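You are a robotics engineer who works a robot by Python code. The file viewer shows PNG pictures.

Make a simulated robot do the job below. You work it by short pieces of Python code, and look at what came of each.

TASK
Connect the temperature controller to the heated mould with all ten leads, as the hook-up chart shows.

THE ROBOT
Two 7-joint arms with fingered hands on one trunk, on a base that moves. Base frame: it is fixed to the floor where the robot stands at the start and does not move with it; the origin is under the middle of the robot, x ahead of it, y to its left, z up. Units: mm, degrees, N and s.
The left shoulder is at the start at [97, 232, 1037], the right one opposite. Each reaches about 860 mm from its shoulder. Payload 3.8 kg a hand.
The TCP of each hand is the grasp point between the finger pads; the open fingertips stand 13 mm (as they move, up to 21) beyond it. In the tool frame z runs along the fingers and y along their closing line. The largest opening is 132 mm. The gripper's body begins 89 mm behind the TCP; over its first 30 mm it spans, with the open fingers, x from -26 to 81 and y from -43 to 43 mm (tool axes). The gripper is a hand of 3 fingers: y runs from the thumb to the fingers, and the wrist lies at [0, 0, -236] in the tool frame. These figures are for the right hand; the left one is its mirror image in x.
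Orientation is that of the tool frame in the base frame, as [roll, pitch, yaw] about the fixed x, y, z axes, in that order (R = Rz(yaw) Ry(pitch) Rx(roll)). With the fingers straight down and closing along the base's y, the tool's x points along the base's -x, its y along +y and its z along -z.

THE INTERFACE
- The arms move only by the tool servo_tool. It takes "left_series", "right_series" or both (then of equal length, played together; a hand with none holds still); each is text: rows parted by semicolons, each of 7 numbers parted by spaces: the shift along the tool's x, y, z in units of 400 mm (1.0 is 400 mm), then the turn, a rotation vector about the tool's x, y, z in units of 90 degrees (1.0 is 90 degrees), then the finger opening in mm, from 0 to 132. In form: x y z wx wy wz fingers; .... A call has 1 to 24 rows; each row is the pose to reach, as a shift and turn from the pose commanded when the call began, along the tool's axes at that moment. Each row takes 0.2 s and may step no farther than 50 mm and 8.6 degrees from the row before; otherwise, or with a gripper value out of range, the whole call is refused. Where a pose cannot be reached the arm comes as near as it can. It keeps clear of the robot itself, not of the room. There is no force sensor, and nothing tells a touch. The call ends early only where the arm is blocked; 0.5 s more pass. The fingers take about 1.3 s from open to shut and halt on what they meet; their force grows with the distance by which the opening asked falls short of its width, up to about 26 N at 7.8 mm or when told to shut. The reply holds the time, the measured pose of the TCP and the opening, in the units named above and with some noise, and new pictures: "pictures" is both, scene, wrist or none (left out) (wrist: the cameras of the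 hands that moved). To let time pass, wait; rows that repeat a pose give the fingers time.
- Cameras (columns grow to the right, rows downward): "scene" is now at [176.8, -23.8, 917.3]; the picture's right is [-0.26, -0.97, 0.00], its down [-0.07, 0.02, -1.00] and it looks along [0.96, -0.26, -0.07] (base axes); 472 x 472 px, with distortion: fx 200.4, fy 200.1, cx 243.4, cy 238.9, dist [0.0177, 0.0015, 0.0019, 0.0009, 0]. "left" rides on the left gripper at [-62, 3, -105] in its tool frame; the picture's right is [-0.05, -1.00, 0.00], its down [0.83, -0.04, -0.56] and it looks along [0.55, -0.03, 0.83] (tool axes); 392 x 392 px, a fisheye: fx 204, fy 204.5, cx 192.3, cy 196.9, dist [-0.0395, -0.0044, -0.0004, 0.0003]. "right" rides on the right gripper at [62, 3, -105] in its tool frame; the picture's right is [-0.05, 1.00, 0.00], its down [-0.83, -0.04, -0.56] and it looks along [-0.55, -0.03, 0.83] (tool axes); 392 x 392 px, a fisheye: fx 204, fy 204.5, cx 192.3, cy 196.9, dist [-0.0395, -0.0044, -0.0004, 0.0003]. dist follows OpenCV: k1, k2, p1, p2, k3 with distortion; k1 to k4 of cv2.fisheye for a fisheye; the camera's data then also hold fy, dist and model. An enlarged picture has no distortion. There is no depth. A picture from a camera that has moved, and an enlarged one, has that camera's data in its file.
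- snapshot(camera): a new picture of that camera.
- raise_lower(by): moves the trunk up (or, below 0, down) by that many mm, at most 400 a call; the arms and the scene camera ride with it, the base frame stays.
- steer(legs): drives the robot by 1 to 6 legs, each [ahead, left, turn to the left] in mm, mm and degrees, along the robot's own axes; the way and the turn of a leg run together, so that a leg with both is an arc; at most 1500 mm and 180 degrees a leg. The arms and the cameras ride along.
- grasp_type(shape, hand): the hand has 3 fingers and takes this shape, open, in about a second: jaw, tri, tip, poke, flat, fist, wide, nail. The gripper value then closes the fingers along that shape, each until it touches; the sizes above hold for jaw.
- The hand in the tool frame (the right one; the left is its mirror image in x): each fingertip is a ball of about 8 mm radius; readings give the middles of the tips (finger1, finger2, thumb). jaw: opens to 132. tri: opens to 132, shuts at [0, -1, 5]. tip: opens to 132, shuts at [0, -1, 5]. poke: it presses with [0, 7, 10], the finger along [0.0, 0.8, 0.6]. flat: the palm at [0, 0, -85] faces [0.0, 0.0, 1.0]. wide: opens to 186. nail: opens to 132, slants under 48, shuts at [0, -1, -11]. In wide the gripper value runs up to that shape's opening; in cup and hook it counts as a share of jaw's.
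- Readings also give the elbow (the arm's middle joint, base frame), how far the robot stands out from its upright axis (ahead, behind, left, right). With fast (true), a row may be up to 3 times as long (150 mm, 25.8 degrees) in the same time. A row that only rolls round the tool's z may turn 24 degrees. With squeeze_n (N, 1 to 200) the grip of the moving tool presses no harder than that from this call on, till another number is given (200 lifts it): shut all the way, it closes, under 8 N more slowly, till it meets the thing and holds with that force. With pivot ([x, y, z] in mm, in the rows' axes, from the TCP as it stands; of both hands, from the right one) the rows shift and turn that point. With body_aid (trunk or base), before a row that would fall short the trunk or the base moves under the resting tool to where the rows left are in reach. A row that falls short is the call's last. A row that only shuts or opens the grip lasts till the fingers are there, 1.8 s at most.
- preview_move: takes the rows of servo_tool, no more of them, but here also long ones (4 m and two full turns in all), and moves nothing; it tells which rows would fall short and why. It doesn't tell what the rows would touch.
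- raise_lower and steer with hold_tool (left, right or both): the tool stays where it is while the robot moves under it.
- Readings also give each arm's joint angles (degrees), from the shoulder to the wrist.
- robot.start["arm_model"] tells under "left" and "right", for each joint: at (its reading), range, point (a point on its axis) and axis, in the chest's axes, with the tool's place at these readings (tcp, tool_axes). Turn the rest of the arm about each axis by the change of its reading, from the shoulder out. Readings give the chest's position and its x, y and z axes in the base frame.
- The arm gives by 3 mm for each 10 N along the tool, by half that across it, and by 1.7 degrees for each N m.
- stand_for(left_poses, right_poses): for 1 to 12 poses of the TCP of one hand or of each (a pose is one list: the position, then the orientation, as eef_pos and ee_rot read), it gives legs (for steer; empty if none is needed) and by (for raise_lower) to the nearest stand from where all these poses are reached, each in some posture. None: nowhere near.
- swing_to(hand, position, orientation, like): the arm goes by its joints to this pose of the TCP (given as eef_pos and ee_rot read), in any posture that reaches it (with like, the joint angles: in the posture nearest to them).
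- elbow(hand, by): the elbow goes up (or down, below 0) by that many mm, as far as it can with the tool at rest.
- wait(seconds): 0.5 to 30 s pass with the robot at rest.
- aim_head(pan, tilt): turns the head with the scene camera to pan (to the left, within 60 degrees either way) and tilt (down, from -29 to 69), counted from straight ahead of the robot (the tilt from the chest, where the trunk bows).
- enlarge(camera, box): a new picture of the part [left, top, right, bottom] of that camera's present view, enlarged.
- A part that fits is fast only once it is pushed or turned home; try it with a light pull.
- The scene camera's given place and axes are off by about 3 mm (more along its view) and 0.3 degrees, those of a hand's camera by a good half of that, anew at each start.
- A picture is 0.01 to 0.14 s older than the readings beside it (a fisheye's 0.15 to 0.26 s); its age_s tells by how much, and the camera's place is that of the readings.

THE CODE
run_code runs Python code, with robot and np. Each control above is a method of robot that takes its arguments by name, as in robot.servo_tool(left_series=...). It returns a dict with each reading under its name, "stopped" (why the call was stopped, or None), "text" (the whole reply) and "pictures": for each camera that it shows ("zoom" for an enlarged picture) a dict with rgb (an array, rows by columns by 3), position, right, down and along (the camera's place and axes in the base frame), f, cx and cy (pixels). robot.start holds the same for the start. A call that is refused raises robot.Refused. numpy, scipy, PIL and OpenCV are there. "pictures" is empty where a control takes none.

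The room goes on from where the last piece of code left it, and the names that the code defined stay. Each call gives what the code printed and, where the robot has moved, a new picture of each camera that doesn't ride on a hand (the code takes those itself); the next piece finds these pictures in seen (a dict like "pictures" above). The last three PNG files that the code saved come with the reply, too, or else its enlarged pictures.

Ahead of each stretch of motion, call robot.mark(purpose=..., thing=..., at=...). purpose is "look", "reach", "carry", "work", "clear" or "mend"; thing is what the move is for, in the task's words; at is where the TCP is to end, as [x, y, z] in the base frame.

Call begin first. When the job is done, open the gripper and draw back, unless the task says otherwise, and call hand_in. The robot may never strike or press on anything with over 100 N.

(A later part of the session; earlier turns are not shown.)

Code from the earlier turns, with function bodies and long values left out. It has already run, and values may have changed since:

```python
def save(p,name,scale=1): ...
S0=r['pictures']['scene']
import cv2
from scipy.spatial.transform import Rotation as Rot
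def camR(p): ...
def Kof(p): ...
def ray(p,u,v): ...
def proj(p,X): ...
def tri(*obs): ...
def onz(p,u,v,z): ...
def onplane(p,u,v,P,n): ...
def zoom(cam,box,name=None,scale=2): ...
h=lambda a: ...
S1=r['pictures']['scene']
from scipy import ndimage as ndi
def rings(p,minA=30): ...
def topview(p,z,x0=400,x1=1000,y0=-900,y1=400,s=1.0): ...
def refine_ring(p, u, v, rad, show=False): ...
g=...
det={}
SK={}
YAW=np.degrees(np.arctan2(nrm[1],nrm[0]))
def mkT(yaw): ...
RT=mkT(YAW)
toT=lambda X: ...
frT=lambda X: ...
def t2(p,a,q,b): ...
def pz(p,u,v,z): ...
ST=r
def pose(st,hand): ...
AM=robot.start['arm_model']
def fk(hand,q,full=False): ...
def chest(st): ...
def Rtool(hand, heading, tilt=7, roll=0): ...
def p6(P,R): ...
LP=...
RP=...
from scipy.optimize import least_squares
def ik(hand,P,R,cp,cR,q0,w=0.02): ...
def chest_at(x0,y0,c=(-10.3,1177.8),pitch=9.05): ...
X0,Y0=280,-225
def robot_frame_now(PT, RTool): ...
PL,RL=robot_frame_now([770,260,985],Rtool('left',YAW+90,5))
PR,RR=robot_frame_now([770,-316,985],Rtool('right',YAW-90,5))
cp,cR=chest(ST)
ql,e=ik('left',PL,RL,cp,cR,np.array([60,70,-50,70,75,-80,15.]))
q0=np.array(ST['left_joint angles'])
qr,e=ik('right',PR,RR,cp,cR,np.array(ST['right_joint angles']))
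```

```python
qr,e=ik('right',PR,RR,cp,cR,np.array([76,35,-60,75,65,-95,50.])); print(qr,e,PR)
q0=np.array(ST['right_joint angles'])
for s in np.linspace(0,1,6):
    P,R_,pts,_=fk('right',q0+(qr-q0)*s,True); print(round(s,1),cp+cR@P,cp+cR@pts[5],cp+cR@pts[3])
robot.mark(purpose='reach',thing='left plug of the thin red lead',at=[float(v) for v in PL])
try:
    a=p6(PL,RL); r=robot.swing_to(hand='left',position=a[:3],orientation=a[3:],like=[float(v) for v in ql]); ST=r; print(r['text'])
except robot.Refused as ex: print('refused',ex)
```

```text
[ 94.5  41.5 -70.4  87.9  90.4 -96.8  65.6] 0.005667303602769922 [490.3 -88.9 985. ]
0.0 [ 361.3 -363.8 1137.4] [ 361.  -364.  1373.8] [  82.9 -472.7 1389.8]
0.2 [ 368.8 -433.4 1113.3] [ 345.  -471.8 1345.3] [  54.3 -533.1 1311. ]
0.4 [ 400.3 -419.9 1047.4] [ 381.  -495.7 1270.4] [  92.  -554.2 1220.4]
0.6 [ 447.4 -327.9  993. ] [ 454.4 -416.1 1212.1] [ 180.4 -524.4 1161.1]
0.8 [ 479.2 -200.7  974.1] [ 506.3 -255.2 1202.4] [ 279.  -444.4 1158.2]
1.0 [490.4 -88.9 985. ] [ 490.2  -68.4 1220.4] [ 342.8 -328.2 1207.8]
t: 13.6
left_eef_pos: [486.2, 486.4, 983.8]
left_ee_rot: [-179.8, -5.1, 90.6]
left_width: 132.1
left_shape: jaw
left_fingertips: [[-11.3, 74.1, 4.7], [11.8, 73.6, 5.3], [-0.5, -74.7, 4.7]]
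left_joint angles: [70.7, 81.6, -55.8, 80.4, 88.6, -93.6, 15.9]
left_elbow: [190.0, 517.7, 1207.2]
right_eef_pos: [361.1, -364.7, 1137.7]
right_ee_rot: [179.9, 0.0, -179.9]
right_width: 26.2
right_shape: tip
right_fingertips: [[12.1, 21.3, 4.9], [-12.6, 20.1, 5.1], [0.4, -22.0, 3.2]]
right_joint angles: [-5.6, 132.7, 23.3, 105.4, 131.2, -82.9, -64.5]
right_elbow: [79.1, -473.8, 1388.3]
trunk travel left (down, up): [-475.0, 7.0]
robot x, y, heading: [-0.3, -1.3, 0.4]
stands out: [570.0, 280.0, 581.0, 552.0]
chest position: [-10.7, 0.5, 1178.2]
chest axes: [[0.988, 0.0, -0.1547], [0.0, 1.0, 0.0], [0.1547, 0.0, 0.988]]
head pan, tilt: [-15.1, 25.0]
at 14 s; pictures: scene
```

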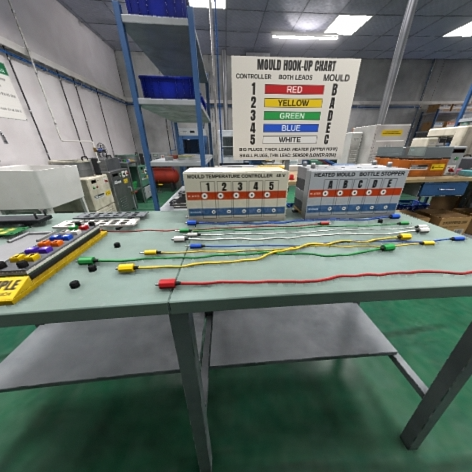

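```python
robot.mark(purpose='reach',thing='right plug of the thin red lead',at=[float(v) for v in frT([770,-316,985])])
a=p6(PR,RR); r=robot.swing_to(hand='right',position=a[:3],orientation=a[3:],like=[float(v) for v in qr]); ST=r
x,y,hd=ST['robot x, y, heading']; D=frT([275,-225,0])-[x,y,0]; th=YAW-hd
al=mkT(-hd-th/2)@D/np.sinc(np.radians(th)/2/np.pi); print(al,th)
r=robot.steer(legs=[[float(al[0]),float(al[1]),float(th)]]); ST=r; print(r['text'])
print(toT(ST['robot x, y, heading'][:2]+[0]),toT(ST['left_eef_pos']),toT(ST['right_eef_pos']))
```

```text
[ 253.2 -248.9    0. ] -10.771803667386077
t: 21.2
left_eef_pos: [795.1, 113.1, 985.7]
left_ee_rot: [-179.9, -5.1, 79.9]
left_width: 132.1
left_shape: jaw
left_fingertips: [[-11.3, 74.1, 4.7], [11.8, 73.6, 5.3], [-0.5, -74.7, 4.7]]
left_joint angles: [70.9, 81.7, -55.8, 80.5, 88.7, -93.7, 15.8]
left_elbow: [513.6, 197.7, 1206.0]
right_eef_pos: [693.4, -455.3, 985.4]
right_ee_rot: [-179.9, 4.9, 80.0]
right_width: 26.2
right_shape: tip
right_fingertips: [[12.1, 21.3, 4.9], [-12.6, 20.1, 5.1], [0.4, -22.0, 3.2]]
right_joint angles: [93.2, 40.8, -68.5, 87.5, 89.1, -98.1, 65.1]
right_elbow: [501.9, -662.7, 1198.1]
trunk travel left (down, up): [-475.0, 7.0]
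robot x, y, heading: [225.5, -275.2, -10.6]
stands out: [570.0, 280.0, 581.0, 393.0]
chest position: [217.5, -276.2, 1178.7]
chest axes: [[0.9709, -0.1817, -0.1562], [0.184, 0.9829, 0.0004], [0.1534, -0.0291, 0.9877]]
head pan, tilt: [-15.1, 25.0]
[ 271.4 -230.1    0. ] [761.7 254.4 985.7] [ 764.  -323.   985.4]
at 21 s; pictures: scene
```

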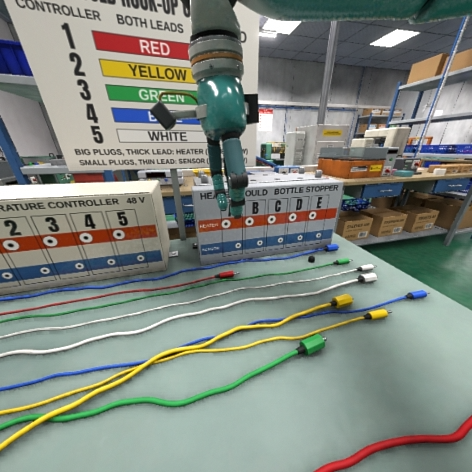

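```python
robot.mark(purpose='look',thing='controller and mould sockets',at=ST['right_eef_pos'])
r=robot.aim_head(pan=0,tilt=32); ST=r
S2=r['pictures']['scene']; save(S2,'a.png',2); print(toT(S2['position']))
R2=robot.snapshot(camera='right')['pictures']['right']; save(R2,'b.png',2.5)
L2=robot.snapshot(camera='left')['pictures']['left']; save(L2,'c.png',2.5)
```

```text
[ 471.6 -232.4 1055.7]
at 22 s; pictures: scene, a.png, b.png, c.png
```

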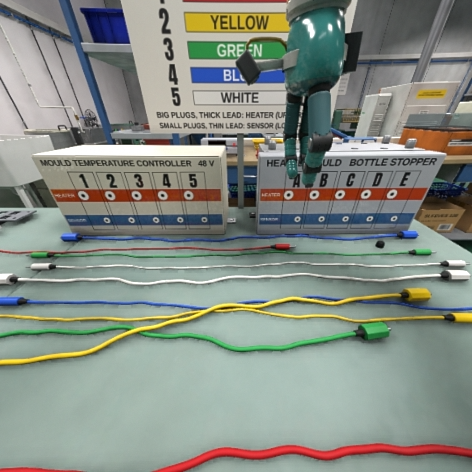

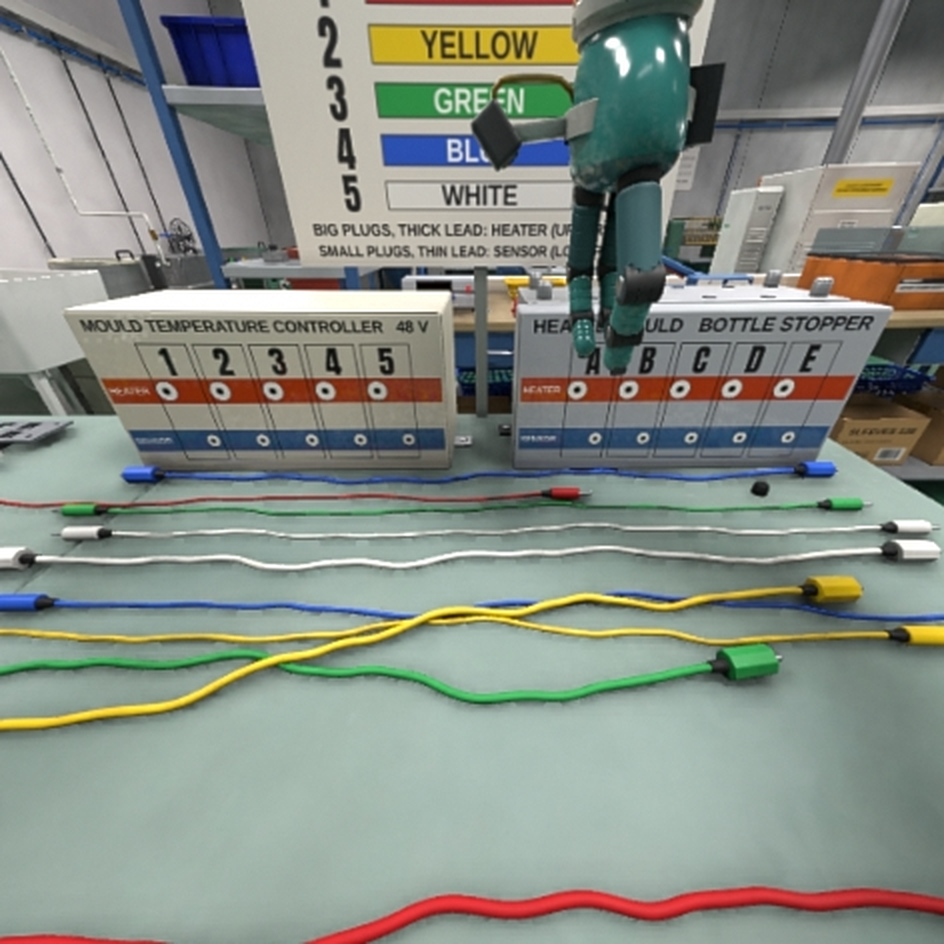

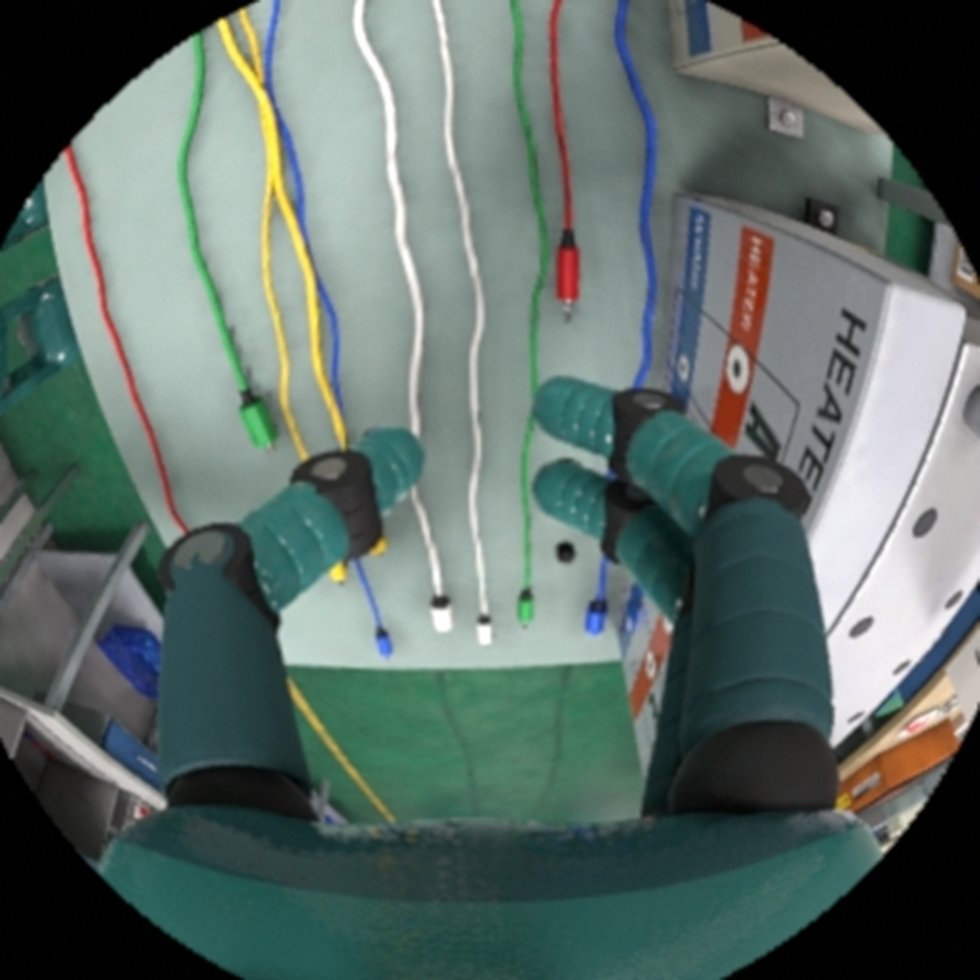

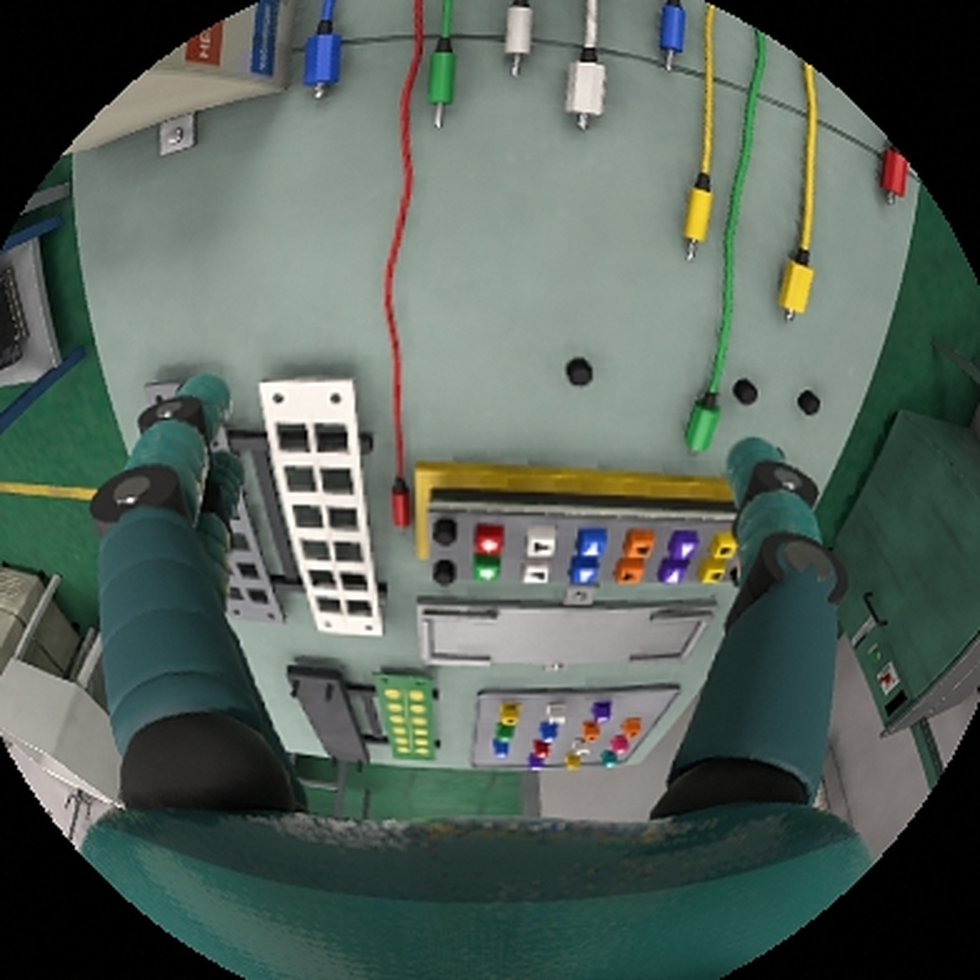

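```python
SK['S5']=SK['S4']+(SK['S4']-SK['S1'])/3
def box_around(cam_pic,X,size):
    u,v=proj(cam_pic,X); n=cam_pic['rgb'].shape[0]
    l=int(round(min(max(u-size/2,0),n-size))); t=int(round(min(max(v-size/2,0),n-size)))
    return [l,t,l+size,t+size]
def ring_obs(z,names,SKd,verbose=False):
    out={}
    for k in names:
        X=SKd[k]; u,v=proj(z,X); n=z['rgb'].shape[0]
        rad=(9.7 if k[0]=='H' else 6.65)*z['f']/((X-z['position'])@camR(z)[:,2])
        if not(rad*1.5<u<n-rad*1.5 and rad*1.5<v<n-rad*1.5): continue
        # coarse: dark hole inside bright ring
        im=z['rgb'].astype(float).min(2); resp=ndi.gaussian_filter(im,rad*0.55)-ndi.gaussian_filter(im,rad*0.15)
        w=int(rad*1.0); y0=max(int(v)-w,0);x0=max(int(u)-w,0); sub=resp[y0:int(v)+w+1,x0:int(u)+w+1]; j,i=np.unravel_index(sub.argmax(),sub.shape)
        c=refine_ring(z,x0+i,y0+j,rad); out[k]=c
        if verbose: print(k,np.round(c,1),'pred',np.round([u,v,rad],1))
    return out
OBS=[]
for b,names in (('C','12345'),('M','ABCDE')):
    for t in '01':
        for row,rn in ((0,'H'),(1,'S')):
            for i,nm in enumerate(names):
                c=det[b+t][row][i]
                if c is not None: OBS.append(('s'+t,g[b+t][0],rn+nm,c[0],c[1]))
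for grp in (['H1','H2','S1','S2'],['H3','H4','S3','S4'],['H5','S5'],['HA','HB','SA','SB'],['HC','HD','SC','SD'],['HE','SE']):
    z=zoom('scene',box_around(S2,np.mean([SK[k] for k in grp],0),80))
    for k,c in ring_obs(z,grp,SK,True).items(): OBS.append(('s2',z,k,c[0],c[1]))
P,R=pose(ST,'right')
for q in [(714,145),(690,145),(724,63),(697,66),(472,125),(503,170)]:
    print(q,[(onplane(S2,h(q[0]),h(q[1]),P+R[:,1]*yy,R[:,1])-P)@R for yy in (-25,0,25)])
zoom('scene',[225,0,385,160],'a.png');
```

```text
H1 [ 86.1 162.9  22.5  34.3] pred [ 93.3 159.   28.1]
H2 [239.8 162.2  23.3  33.1] pred [245.6 158.3  28.1]
S1 [221.2 307.6  14.2  20.9] pred [227.4 303.   18. ]
S2 [364.4 306.9  14.6  20.2] pred [369.3 302.3  18. ]
H3 [ 97.2 167.5  24.   31.9] pred [101.8 163.5  28.1]
H4 [250.1 166.8  24.8  30.8] pred [253.4 162.8  28.1]
S3 [211.  311.9  15.   19.4] pred [214.9 307.4  17.9]
S4 [353.4 311.2  15.4  18.9] pred [355.9 306.7  17.9]
H5 [185.5 166.3  25.5  29.7] pred [187.8 162.3  28. ]
S5 [277.9 310.2  15.8  18.1] pred [280.  305.8  17.9]
HA [139.6 163.5  25.7  29.2] pred [138.3 159.8  28. ]
HB [290.3 162.9  24.7  30.1] pred [288.2 159.3  28. ]
SA [192.2 307.3  15.4  18.6] pred [191.1 303.3  17.9]
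SB [332.6 306.5  15.   19.1] pred [331.2 302.4  17.9]
HC [149.9 167.8  24.   31.2] pred [147.4 164.2  28. ]
HD [300.1 167.2  23.1  32.3] pred [297.3 163.4  28. ]
SC [182.1 311.5  14.5  19.7] pred [180.2 307.6  17.9]
SD [322.2 310.7  14.1  20.2] pred [319.8 306.8  17.9]
HE [237.6 165.9  22.3  33.3] pred [234.4 162.5  28.1]
SE [249.4 309.9  13.6  20.8] pred [246.8 306.2  18. ]
(714, 145) [array([ -36.2,  -25. , -102.5]), array([ -47.7,    0. , -104.8]), array([ -59.1,   25. , -107.1])]
(690, 145) [array([ -24. ,  -25. , -103.7]), array([ -34.3,    0. , -106.1]), array([ -44.6,   25. , -108.5])]
(724, 63) [array([ -34. ,  -25. , -132.2]), array([ -45.3,   -0. , -137.3]), array([ -56.5,   25. , -142.4])]
(697, 66) [array([ -21.6,  -25. , -132.4]), array([ -31.7,    0. , -137.6]), array([ -41.8,   25. , -142.7])]
(472, 125) [array([  86.5,  -25. , -121.6]), array([  86.6,    0. , -125.7]), array([  86.7,   25. , -129.7])]
(503, 170) [array([  72.2,  -25. , -102.5]), array([  70.9,   -0. , -104.8]), array([  69.6,   25. , -107.1])]
at 22 s; pictures: a.png
```

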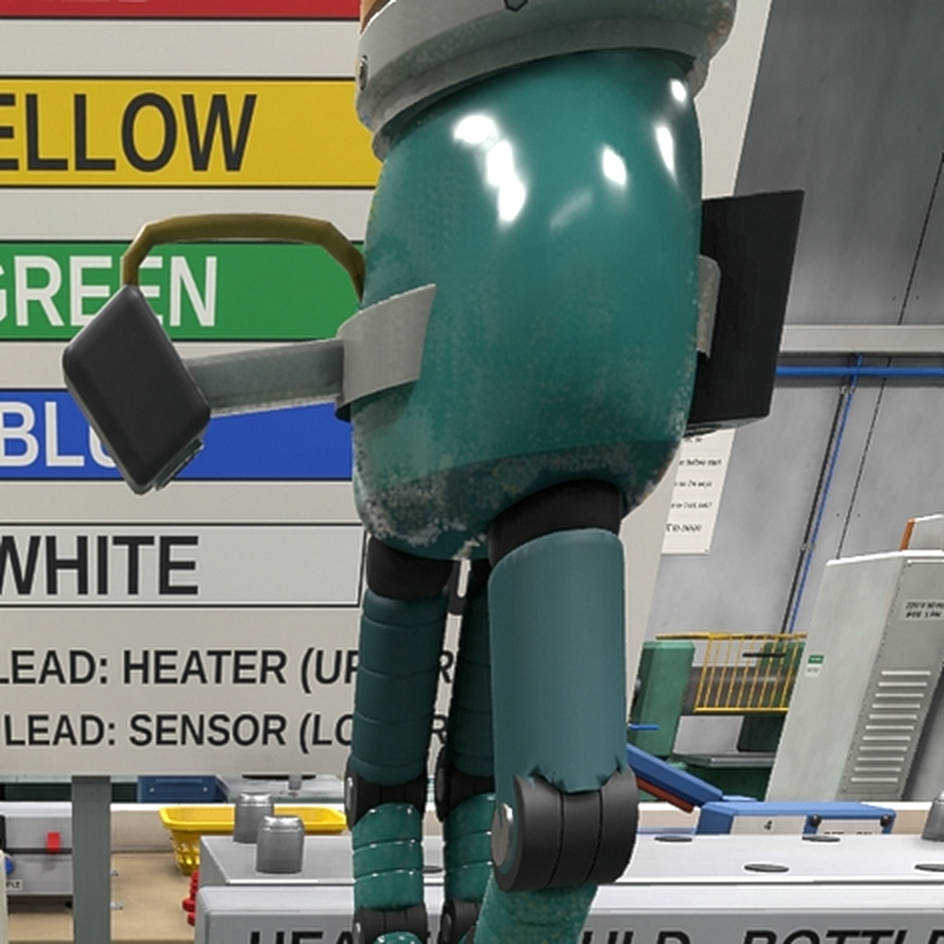

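```python
def adj(p,e):
    # apply mount correction e=(dx,dy,dz, rx,ry,rz in deg) given in the camera's own axes
    Rc=camR(p); q=dict(p); q['position']=np.array(p['position'])+Rc@e[:3]
    Rn=Rc@Rot.from_rotvec(np.radians(e[3:])).as_matrix(); q['right'],q['down'],q['along']=Rn.T; return q
def layout(v):
    x,y,z,yaw,pitch,gap,dz,dy=v; out={}; Rm=mkT(yaw)
    for b,names in ((0,'12345'),(1,'ABCDE')):
        for i,nm in enumerate(names):
            yy=y-b*gap-i*pitch
            out['H'+nm]=Rm@[x,yy,z]; out['S'+nm]=Rm@[x,yy-dy,z-dz]
    return out
def fitall(OBS):
    def f(v):
        L=layout(v[:8]); res=[]
        cache={}
        for tag,p,k,u,vv in OBS:
            e={'s':v[8:14],'r':v[14:20],'l':v[20:26]}[tag[0]]
            if id(p) not in cache: cache[id(p)]=adj(p,e)
            res+=list((proj(cache[id(p)],L[k])-[u,vv])*1186/p['f']/0.7)
        res+=list(v[8:14]/[3,3,4.5,.3,.3,.3])+list(v[14:20]/[1.7,1.7,2.5,.17,.17,.17])+list(v[20:26]/[1.7,1.7,2.5,.17,.17,.17])
        return np.array(res)
    s=least_squares(f,np.r_[867,86,916,YAW,52,412,55,26,np.zeros(18)],loss='soft_l1')
    return s
s=fitall(OBS); np.set_printoptions(precision=2); print(s.x, np.sqrt(np.mean(s.fun[:-18]**2))*0.7)
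zr=zoom('right',[200,70,266,136],'a.png')
zr2=zoom('right',[250,100,330,180],'b.png'); print(ring_obs(zr2,['HA','SA'],layout(s.x[:8]),True))
zs=zoom('scene',box_around(S2,frT([813,-316,826]),80),'c.png')
```

```text
[864.99  80.26 915.16 -10.27  52.01 410.13  55.06  26.     0.75  -0.87   2.43  -0.15   0.19   0.14   0.     0.     0.     0.     0.     0.     0.
   0.     0.     0.     0.     0.  ] 0.0638001026002076
HA [199.9 236.4  40.2  43.5] pred [174.7 250.3  33.5]
SA [ 98.7 258.9  19.4  21.3] pred [ 89.  256.5  17.2]
{'HA': (199.94459533691406, 236.3693389892578, 40.2418212890625, 43.45307922363281), 'SA': (98.74019622802734, 258.90313720703125, 19.362043380737305, 21.283784866333008)}
at 22 s; pictures: a.png, b.png, c.png
```

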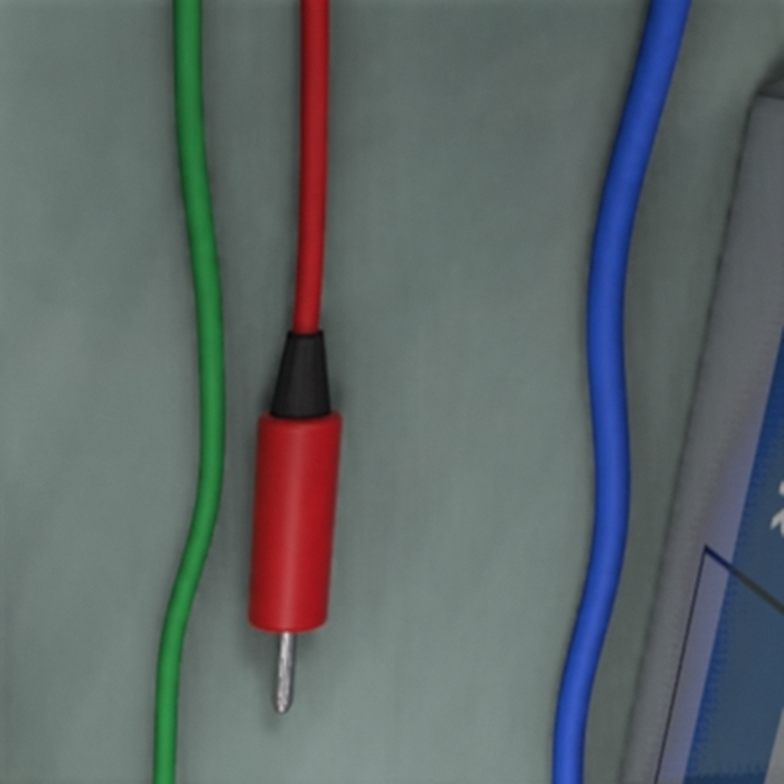

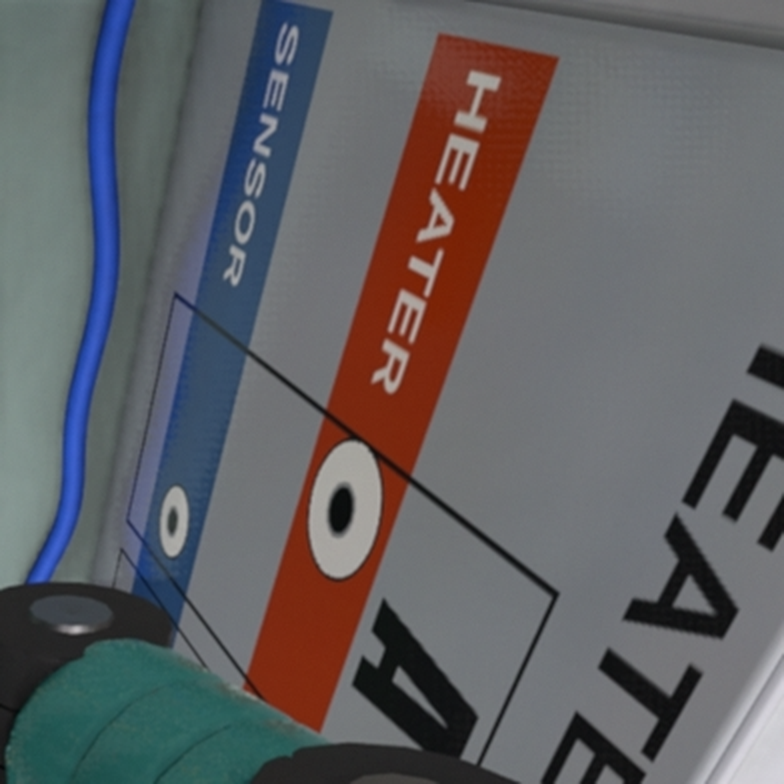

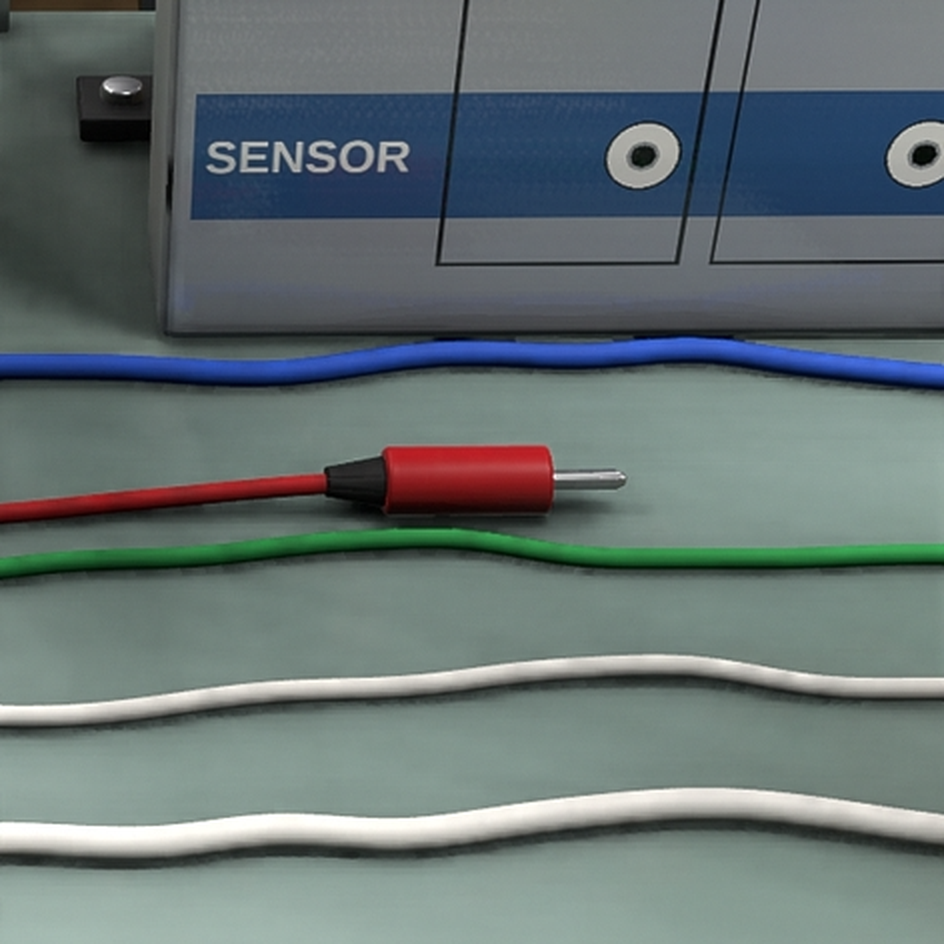

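```python
CAL=s.x.copy(); SK=layout(CAL[:8]); YAW=CAL[3]; RT=mkT(YAW); NX=RT[:,0].copy(); NY=RT[:,1].copy(); UP=np.array([0,0,1.]); PX=CAL[0]
def cal(p,cam): return adj(p,{'s':CAL[8:14],'r':CAL[14:20],'l':CAL[20:26]}[cam[0]])
def find_ring(z,X,big,search=6,dbg=None):
    # rectify onto the panel, match a white annulus, return the pixel of its centre and a score
    rad=9.7 if big else 6.65; rin=4.6 if big else 3.5; res=0.1; n=int((rad+search+3)/res)
    gq=np.arange(-n,n+1)*res; A,B=np.meshgrid(gq,gq)
    uv=proj(z,X+A.reshape(-1,1)*(-NY)+B.reshape(-1,1)*(-UP)).astype(np.float32)
    im=cv2.remap(z['rgb'],uv[:,0].reshape(A.shape),uv[:,1].reshape(A.shape),cv2.INTER_CUBIC,borderMode=cv2.BORDER_REPLICATE)
    gimg=im.astype(np.float32).min(2)
    m=int((rad+2)/res); rr=np.hypot(*np.meshgrid(np.arange(-m,m+1)*res,np.arange(-m,m+1)*res))
    T=(np.clip((rad-rr)/0.3+.5,0,1)*np.clip((rr-rin)/0.3+.5,0,1)).astype(np.float32)
    mask=(rr<rad+1.8).astype(np.float32)
    sc=cv2.matchTemplate(gimg,T,cv2.TM_CCOEFF_NORMED,mask=mask); sc=np.nan_to_num(sc,nan=0,posinf=0,neginf=0)
    j,i=np.unravel_index(sc.argmax(),sc.shape); c=np.array([i+m,j+m],float)
    # refine on the outer edge
    pts=[];wt=[]
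    for a in np.linspace(0,2*np.pi,72,endpoint=False):
        q=np.arange((rad-1.5)/res,(rad+1.5)/res,0.5)
        pr=ndi.map_coordinates(gimg,[c[1]+q*np.sin(a),c[0]+q*np.cos(a)],order=1); gr=np.gradient(ndi.gaussian_filter1d(pr,2)); k=gr.argmin()
        pts.append(c+q[k]*np.array([np.cos(a),np.sin(a)])); wt.append(-gr[k])
    pts=np.array(pts);wt=np.array(wt); ok=wt>0.4*np.percentile(wt,75)
    ss=least_squares(lambda v:np.r_[np.hypot(*(pts[ok]-v[:2]).T)-v[2],(v[2]-rad/res)*0.5],[*c,rad/res],loss='cauchy',f_scale=1.0)
    d=(ss.x[:2]-n)*res; Xf=X-d[0]*NY-d[1]*UP
    inl=np.mean(np.abs(np.hypot(*(pts-ss.x[:2]).T)-ss.x[2])<2.5)
    return proj(z,Xf),float(sc.max()),d,ss.x[2]*res,inl
for k in ('HA','SA'):
    uv,sc_,d,rr,inl=find_ring(zr2,SK[k],k[0]=='H'); print(k,uv,sc_,d,rr,inl); OBS.append(('r',zr2,k,*uv))
s=fitall(OBS); CAL=s.x.copy(); print(CAL); SK=layout(CAL[:8]); YAW=CAL[3]; RT=mkT(YAW); NX=RT[:,0].copy(); NY=RT[:,1].copy(); PX=CAL[0]
zrc,zsc=cal(zr,'r'),cal(zs,'s')
print('tip',t2(zrc,(282,712),zsc,(627,478)),'boot',t2(zrc,(306,333),zsc,(326,482)),'face',t2(zrc,(288,627),zsc,(549,479)))
print('panel foot',toT(onplane(zsc,h(450),h(335),SK['SA'],NX)))
```

```text
HA [171.13 254.76] 0.8849389553070068 [1.81 1.03] 9.72068238605722 1.0
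SA [ 86.43 260.5 ] 0.853472113609314 [2.25 1.41] 6.671320683981641 0.8055555555555556
[864.93  79.56 915.12 -10.27  52.01 410.16  55.06  26.02   1.47  -0.79   2.39  -0.15   0.19   0.14   0.48  -0.25  -0.13   0.12   0.03   0.     0.
   0.     0.     0.     0.     0.  ]
tip (array([ 809.08, -345.25,  826.05]), [0.1, 0.1]) boot (array([ 809.02, -293.5 ,  825.72]), [0.1, 0.1]) face (array([ 809.17, -332.13,  825.97]), [0.2, 0.2])
panel foot [ 864.93 -324.77  821.65]
at 22 s; pictures: none, as the robot has not moved
```

```python
from scipy.spatial.transform import Slerp
from scipy.interpolate import PchipInterpolator
TZ=820.0
CMD={}
WID={'left':132.,'right':26.}
def sync(hand): CMD[hand]=pose(ST,hand)
sync('left');sync('right')
def ang(Ra,Rb): return np.degrees(np.linalg.norm(Rot.from_matrix(Ra.T@Rb).as_rotvec()))
def path_fn(hand,wps,vs,ws):
    P0,R0_=CMD[hand]; Ps=[P0]+[np.array(w[0],float) for w in wps]; Rs=[R0_]+[w[1] for w in wps]
    W=[WID[hand]]
    for w in wps: W.append(W[-1] if len(w)<3 or w[2] is None else w[2])
    T=[0.]
    for i in range(1,len(Ps)):
        v=wps[i-1][3] if len(wps[i-1])>3 else vs
        T.append(T[-1]+max(np.linalg.norm(Ps[i]-Ps[i-1])/v,ang(Rs[i-1],Rs[i])/ws,abs(W[i]-W[i-1])/22,0.3))
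    T=np.array(T); rv=np.array([Rot.from_matrix(Rk@R0_.T).as_rotvec() for Rk in Rs])
    Y=np.c_[toT(np.array(Ps)),rv,W]
    return T,(PchipInterpolator(T,Y) if len(T)>2 else (lambda t,Y=Y,T=T: Y[0]+(Y[1]-Y[0])*t/T[1])),R0_
def plan(moves,vs=36,ws=7.0):
    fns={hd:path_fn(hd,w,vs,ws) for hd,w in moves.items()}
    n=max(1,int(np.ceil(max(f[0][-1] for f in fns.values())-1e-6)))
    while True:
        out={};ok=True
        for hd,(T,fn,R0_) in fns.items():
            seq=[];Pp,Rp=CMD[hd]
            for k in range(1,n+1):
                s_=k/n
                if n>=4: s_=s_-0.35*np.sin(2*np.pi*s_)/(2*np.pi)
                y=fn(T[-1]*s_); P=frT(y[:3]); Rk=Rot.from_rotvec(y[3:6]).as_matrix()@R0_
                if np.linalg.norm(P-Pp)>48.5 or ang(Rp,Rk)>8.4: ok=False
                seq.append((P,Rk,float(y[6]))); Pp,Rp=P,Rk
            out[hd]=seq
        if ok: return out
        n+=1
def rows_of(hd,seq):
    P0,R0_=CMD[hd]; rows=[]
    for P,Rk,w in seq:
        d=R0_.T@(P-P0)/400; rv=np.degrees(Rot.from_matrix(R0_.T@Rk).as_rotvec())/90
        rows.append(' '.join('%.5f'%v for v in [*d,*rv])+' %.1f'%min(max(w,0),132))
    return '; '.join(rows)
def play(seqs,**kw):
    global ST
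    n=len(next(iter(seqs.values())))
    nch=int(np.ceil(n/24)); edges=np.linspace(0,n,nch+1).astype(int)
    for a,b in zip(edges[:-1],edges[1:]):
        args={hd+'_series':rows_of(hd,s_[a:b]) for hd,s_ in seqs.items()}
        r=robot.servo_tool(**args,**kw); ST=r
        for hd,s_ in seqs.items(): CMD[hd]=s_[b-1][:2]; WID[hd]=s_[b-1][2]
        if r['stopped']:
            print('STOPPED',r['stopped']); print(r['text'])
            for hd in seqs: sync(hd)
            break
    for hd in seqs:
        P,Rm=pose(r,hd); print(hd,'n',n,'t',r['t'],'T',toT(P),'err',toT(P-CMD[hd][0]),'rot',np.degrees(toT(Rot.from_matrix(Rm@CMD[hd][1].T).as_rotvec())),'w',r[hd+'_width'])
    return r
def go(left=None,right=None,vs=36,ws=7.0,preview=False,**kw):
    moves={hd:w for hd,w in (('left',left),('right',right)) if w}
    seqs=plan(moves,vs,ws)
    if preview:
        st=max(1,int(np.ceil(len(next(iter(seqs.values())))/24)))
        print(robot.preview_move(**{hd+'_series':rows_of(hd,s_[::-1][::st][::-1]) for hd,s_ in seqs.items()})['text']); return
    return play(seqs,**kw)
def grip(squeeze=None,**w):
    kw={} if squeeze is None else {'squeeze_n':squeeze}
    return play({hd:[(*CMD[hd],v)] for hd,v in w.items()},**kw)
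def mark(purpose,thing,at): robot.mark(purpose=purpose,thing=thing,at=[round(float(v),1) for v in at])
TILT=6; AOFF=21.5
def grasp_pose(hand,F,heading,big,tilt=None,roll=0,a=None,press=0.3):
    tilt=TILT if tilt is None else tilt; a=AOFF if a is None else a
    Rg=Rtool(hand,heading,tilt,roll); f=np.array([np.cos(np.radians(heading)),np.sin(np.radians(heading)),0])
    mid=np.array(F)-f*a   # where the middle of the tips is to be, horizontally
    P=mid-Rg@np.array([0,-1,4.5])
    tips=np.array([[12,14,5],[-12,14,5],[0,-16,4]])@Rg.T
    P[2]=TZ+8-tips[:,2].min()-press
    return P,Rg
F=frT([809.1,-333.2,826])
Pg,Rg=grasp_pose('right',F,YAW-90,False,roll=-3)
print(toT(Pg),toT(Rg.T).T)
```

```text
[ 810.33 -311.23  834.65] [[-0.01  1.   -0.05]
 [ 0.99 -0.   -0.1 ]
 [-0.1  -0.05 -0.99]]
at 22 s; pictures: none, as the robot has not moved
```

```python
def gpose(hand,F,heading,big,lean=3,**kw): return grasp_pose(hand,F,heading,big,roll=lean if hand=='right' else -lean,**kw)
Pg,Rg=gpose('right',F,YAW-90,False,lean=3)
print(toT(Pg),toT(Rg.T).T)
mark('reach','right plug of the thin red lead',Pg)
go(right=[(Pg+frT([-8,0,70]),Rg,22),(Pg+frT([0,0,18]),Rg,22,22)])
print(ST['right_fingertips'])
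def snap(cam): return robot.snapshot(camera=cam)['pictures'][cam]
pr=snap('right'); z1=zoom('right',[140,130,260,250],'a.png')
ps=snap('scene'); z2=zoom('scene',box_around(ps,Pg+[0,0,30],110),'b.png')
z1c=cal(z1,'r'); print(proj(z1c,[F,F+NY*30,F+NY*40])*2)
```

```text
[ 809.86 -311.23  833.19] [[ 0.01  1.    0.05]
 [ 0.99 -0.   -0.1 ]
 [-0.1   0.05 -0.99]]
right n 5 t 23.8 T [ 809.21 -309.77  851.2 ] err [-0.66  1.46  0.01] rot [-0.11  0.12  0.27] w 22.9
[[11.4, 19.3, 5.6], [-12.6, 19.3, 6.8], [-0.2, -20.9, 4.7]]
[[334.12 393.74]
 [320.8  180.03]
 [315.49  94.89]]
at 24 s; pictures: scene, a.png, b.png
```

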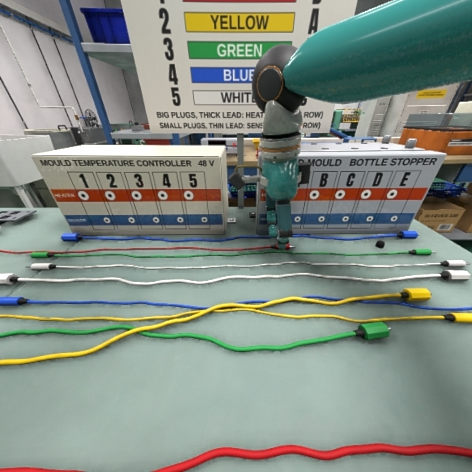

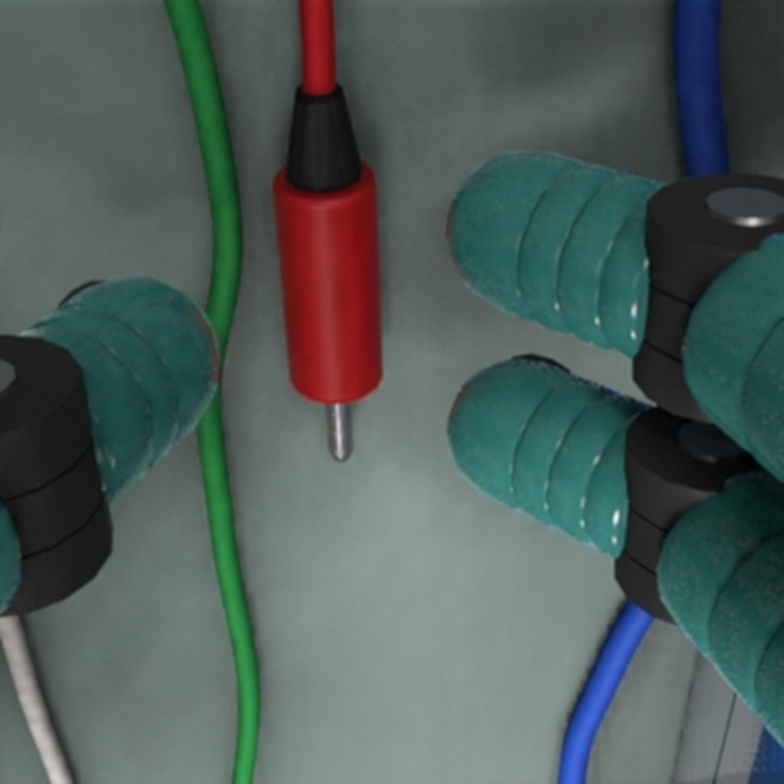

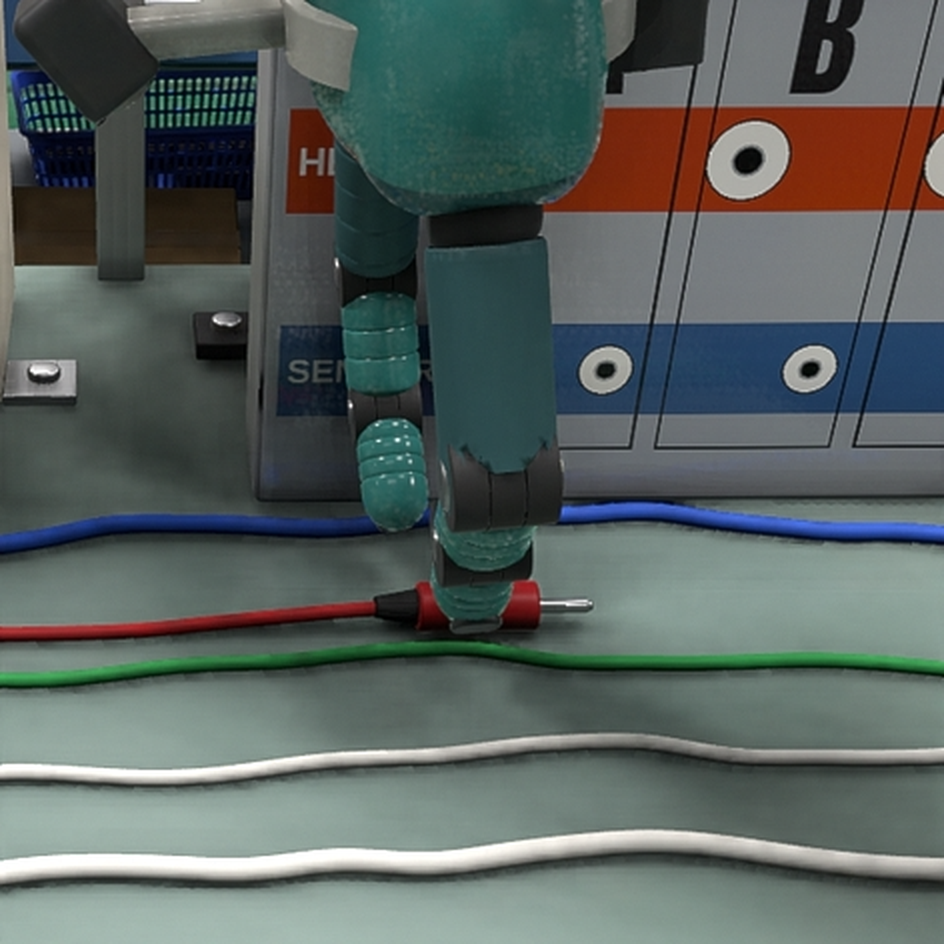

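```python
print('tip',t2(z1c,(340,461),cal(z2,'s'),(594,604)),'boot',t2(z1c,(317,92),cal(z2,'s'),(375,608)))
sync('right')
F=frT([809.3,-331.3,826]); AOFF=20.7
Pg,Rg=gpose('right',F,YAW-90,False,lean=3,press=0.0); print(toT(Pg))
go(right=[(Pg,Rg,22,10)])
grip(squeeze=12,right=0)
print(ST['right_fingertips'])
z1=zoom('right',[140,130,260,250],'a.png')
z2=zoom('scene',box_around(ps,Pg+[0,0,10],80),'b.png')
```

```text
tip (array([ 809.34, -345.07,  825.74]), [0.4, 0.4]) boot (array([ 809.26, -293.28,  825.3 ]), [0.1, 0.1])
[ 810.06 -310.13  833.49]
right n 2 t 24.6 T [ 811.6  -311.78  835.4 ] err [ 1.54 -1.65  1.91] rot [-0.01  0.12 -0.23] w 23.3
right n 1 t 25.3 T [ 811.37 -311.62  836.7 ] err [ 1.3  -1.49  3.21] rot [ 0.09  0.02 -0.21] w 6.0
[[12.2, 11.5, 5.4], [-11.9, 10.7, 6.3], [0.0, -13.3, 4.6]]
at 25 s; pictures: scene, a.png, b.png
```

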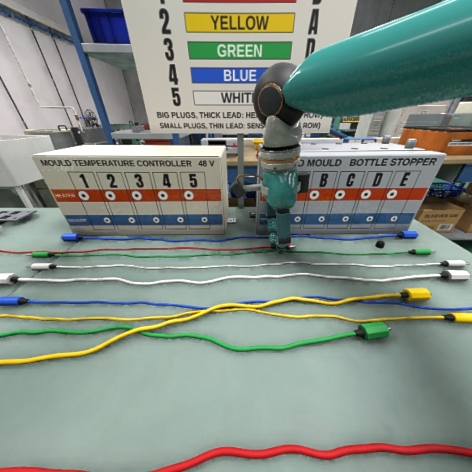

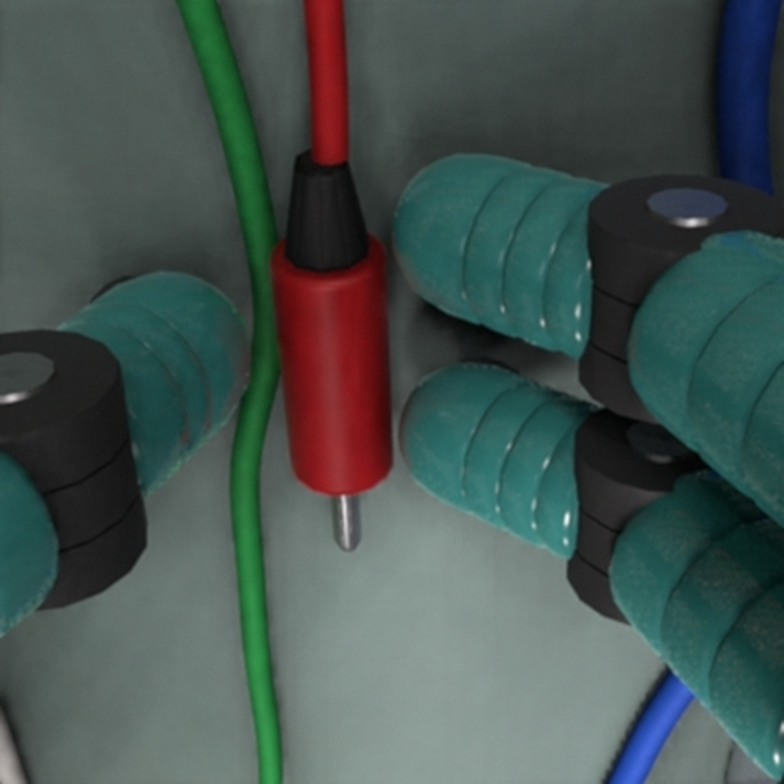

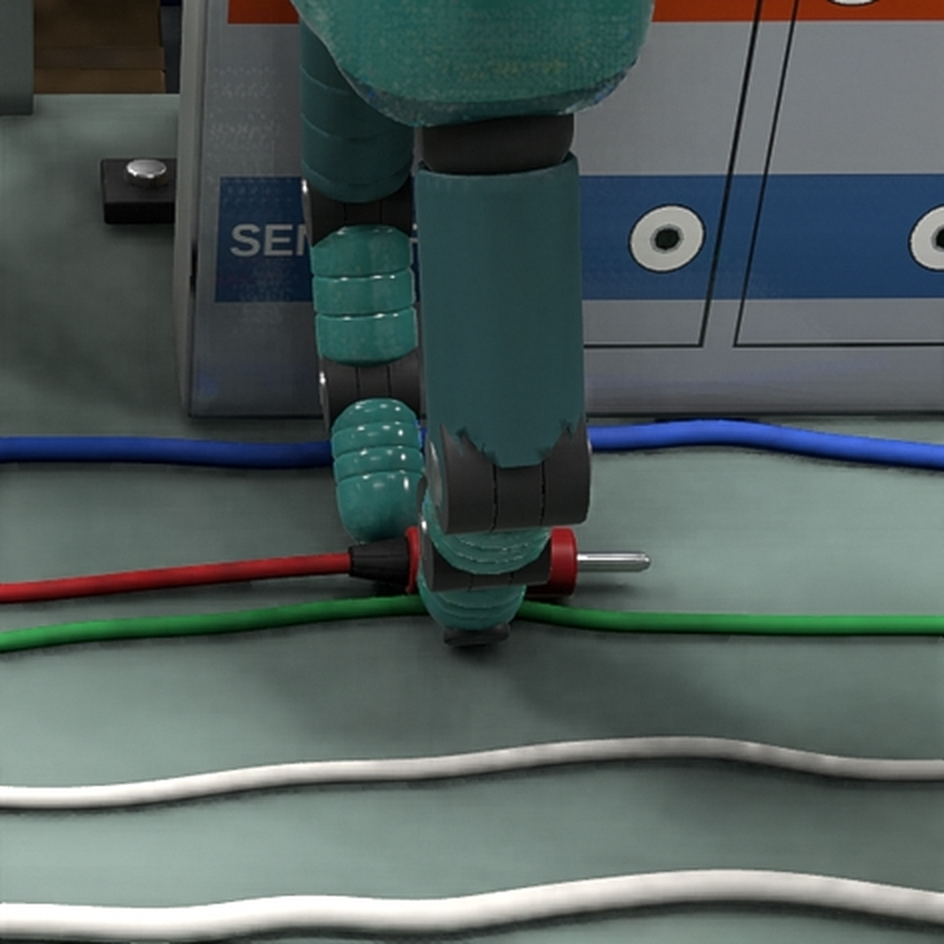

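```python
r=robot.snapshot(camera='right'); print({k:v for k,v in r.items() if k not in('pictures',)})
pr=r['pictures']['right']; Rc=camR(pr); print(toT(pr['position']), toT(pose(ST,'right')[0]+pose(ST,'right')[1]@[62,3,-105]))
z1=zoom('right',[140,130,260,250],'a.png')
z2=zoom('scene',box_around(ps,Pg+[0,0,10],80),'b.png')
```

```text
{'stopped': None, 'text': 'taken', 'taken': ''}
[ 809.29 -239.02  932.7 ] [ 809.54 -239.13  934.78]
at 25 s; pictures: a.png, b.png
```

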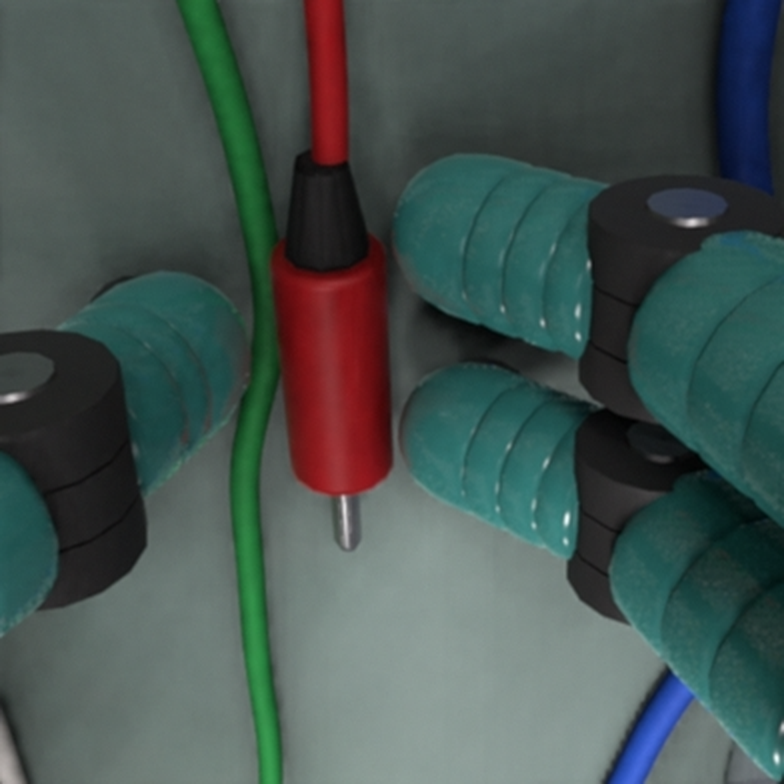

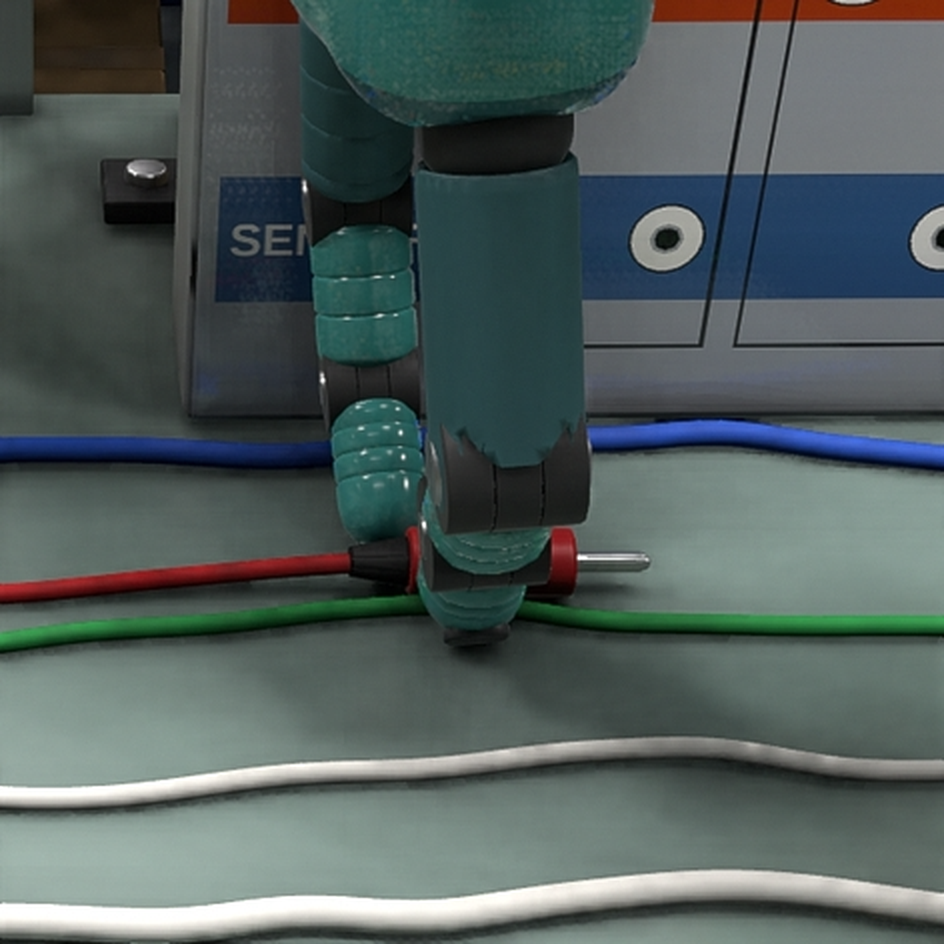

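```python
def settle(t=0.5):
    global ST
    ST=robot.wait(seconds=t)
    for hd in ('left','right'):
        P,Rm=pose(ST,hd); print(' ',hd,'T',toT(P),'err',toT(P-CMD[hd][0]),'rot',np.degrees(toT(Rot.from_matrix(Rm@CMD[hd][1].T).as_rotvec())),'w',ST[hd+'_width'],ST[hd+'_fingertips'])
settle()
print(ST['text'])
z1=zoom('right',[140,130,260,250],'a.png')
P,Rm=pose(ST,'right'); print((z1['position']-P)@Rm)
z2=zoom('scene',box_around(ps,Pg+[0,0,10],80),'b.png')
```

```text
left T [761.71 253.49 985.3 ] err [-0.41  0.03 -0.4 ] rot [0. 0. 0.] w 132.1 [[-11.3, 74.1, 4.7], [11.8, 73.6, 5.3], [-0.5, -74.7, 4.7]]
  right T [ 811.68 -311.66  836.4 ] err [ 1.62 -1.53  2.91] rot [ 0.19 -0.28 -0.18] w 3.5 [[11.7, 8.7, 5.8], [-11.9, 7.9, 5.3], [0.7, -12.8, 4.7]]
t: 25.8
left_eef_pos: [794.7, 113.6, 985.3]
left_ee_rot: [-179.9, -5.1, 79.9]
left_width: 132.1
left_shape: jaw
left_fingertips: [[-11.3, 74.1, 4.7], [11.8, 73.6, 5.3], [-0.5, -74.7, 4.7]]
left_joint angles: [70.9, 81.7, -55.8, 80.5, 88.7, -93.7, 15.8]
left_elbow: [513.6, 197.7, 1206.0]
right_eef_pos: [743.1, -451.4, 836.4]
right_ee_rot: [176.7, 5.8, 79.2]
right_width: 3.5
right_shape: tip
right_fingertips: [[11.7, 8.7, 5.8], [-11.9, 7.9, 5.3], [0.7, -12.8, 4.7]]
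right_joint angles: [83.7, 29.5, -76.1, 70.4, 75.9, -83.7, 58.7]
right_elbow: [513.9, -622.0, 1123.2]
trunk travel left (down, up): [-475.0, 7.0]
robot x, y, heading: [225.6, -275.3, -10.6]
stands out: [587.0, 280.0, 581.0, 353.0]
chest position: [216.8, -275.2, 1178.2]
chest axes: [[0.9709, -0.1817, -0.1561], [0.184, 0.9829, -0.0001], [0.1534, -0.0286, 0.9877]]
head pan, tilt: [-0.1, 31.9]
[  62.56    2.96 -102.85]
at 26 s; pictures: scene, a.png, b.png
```

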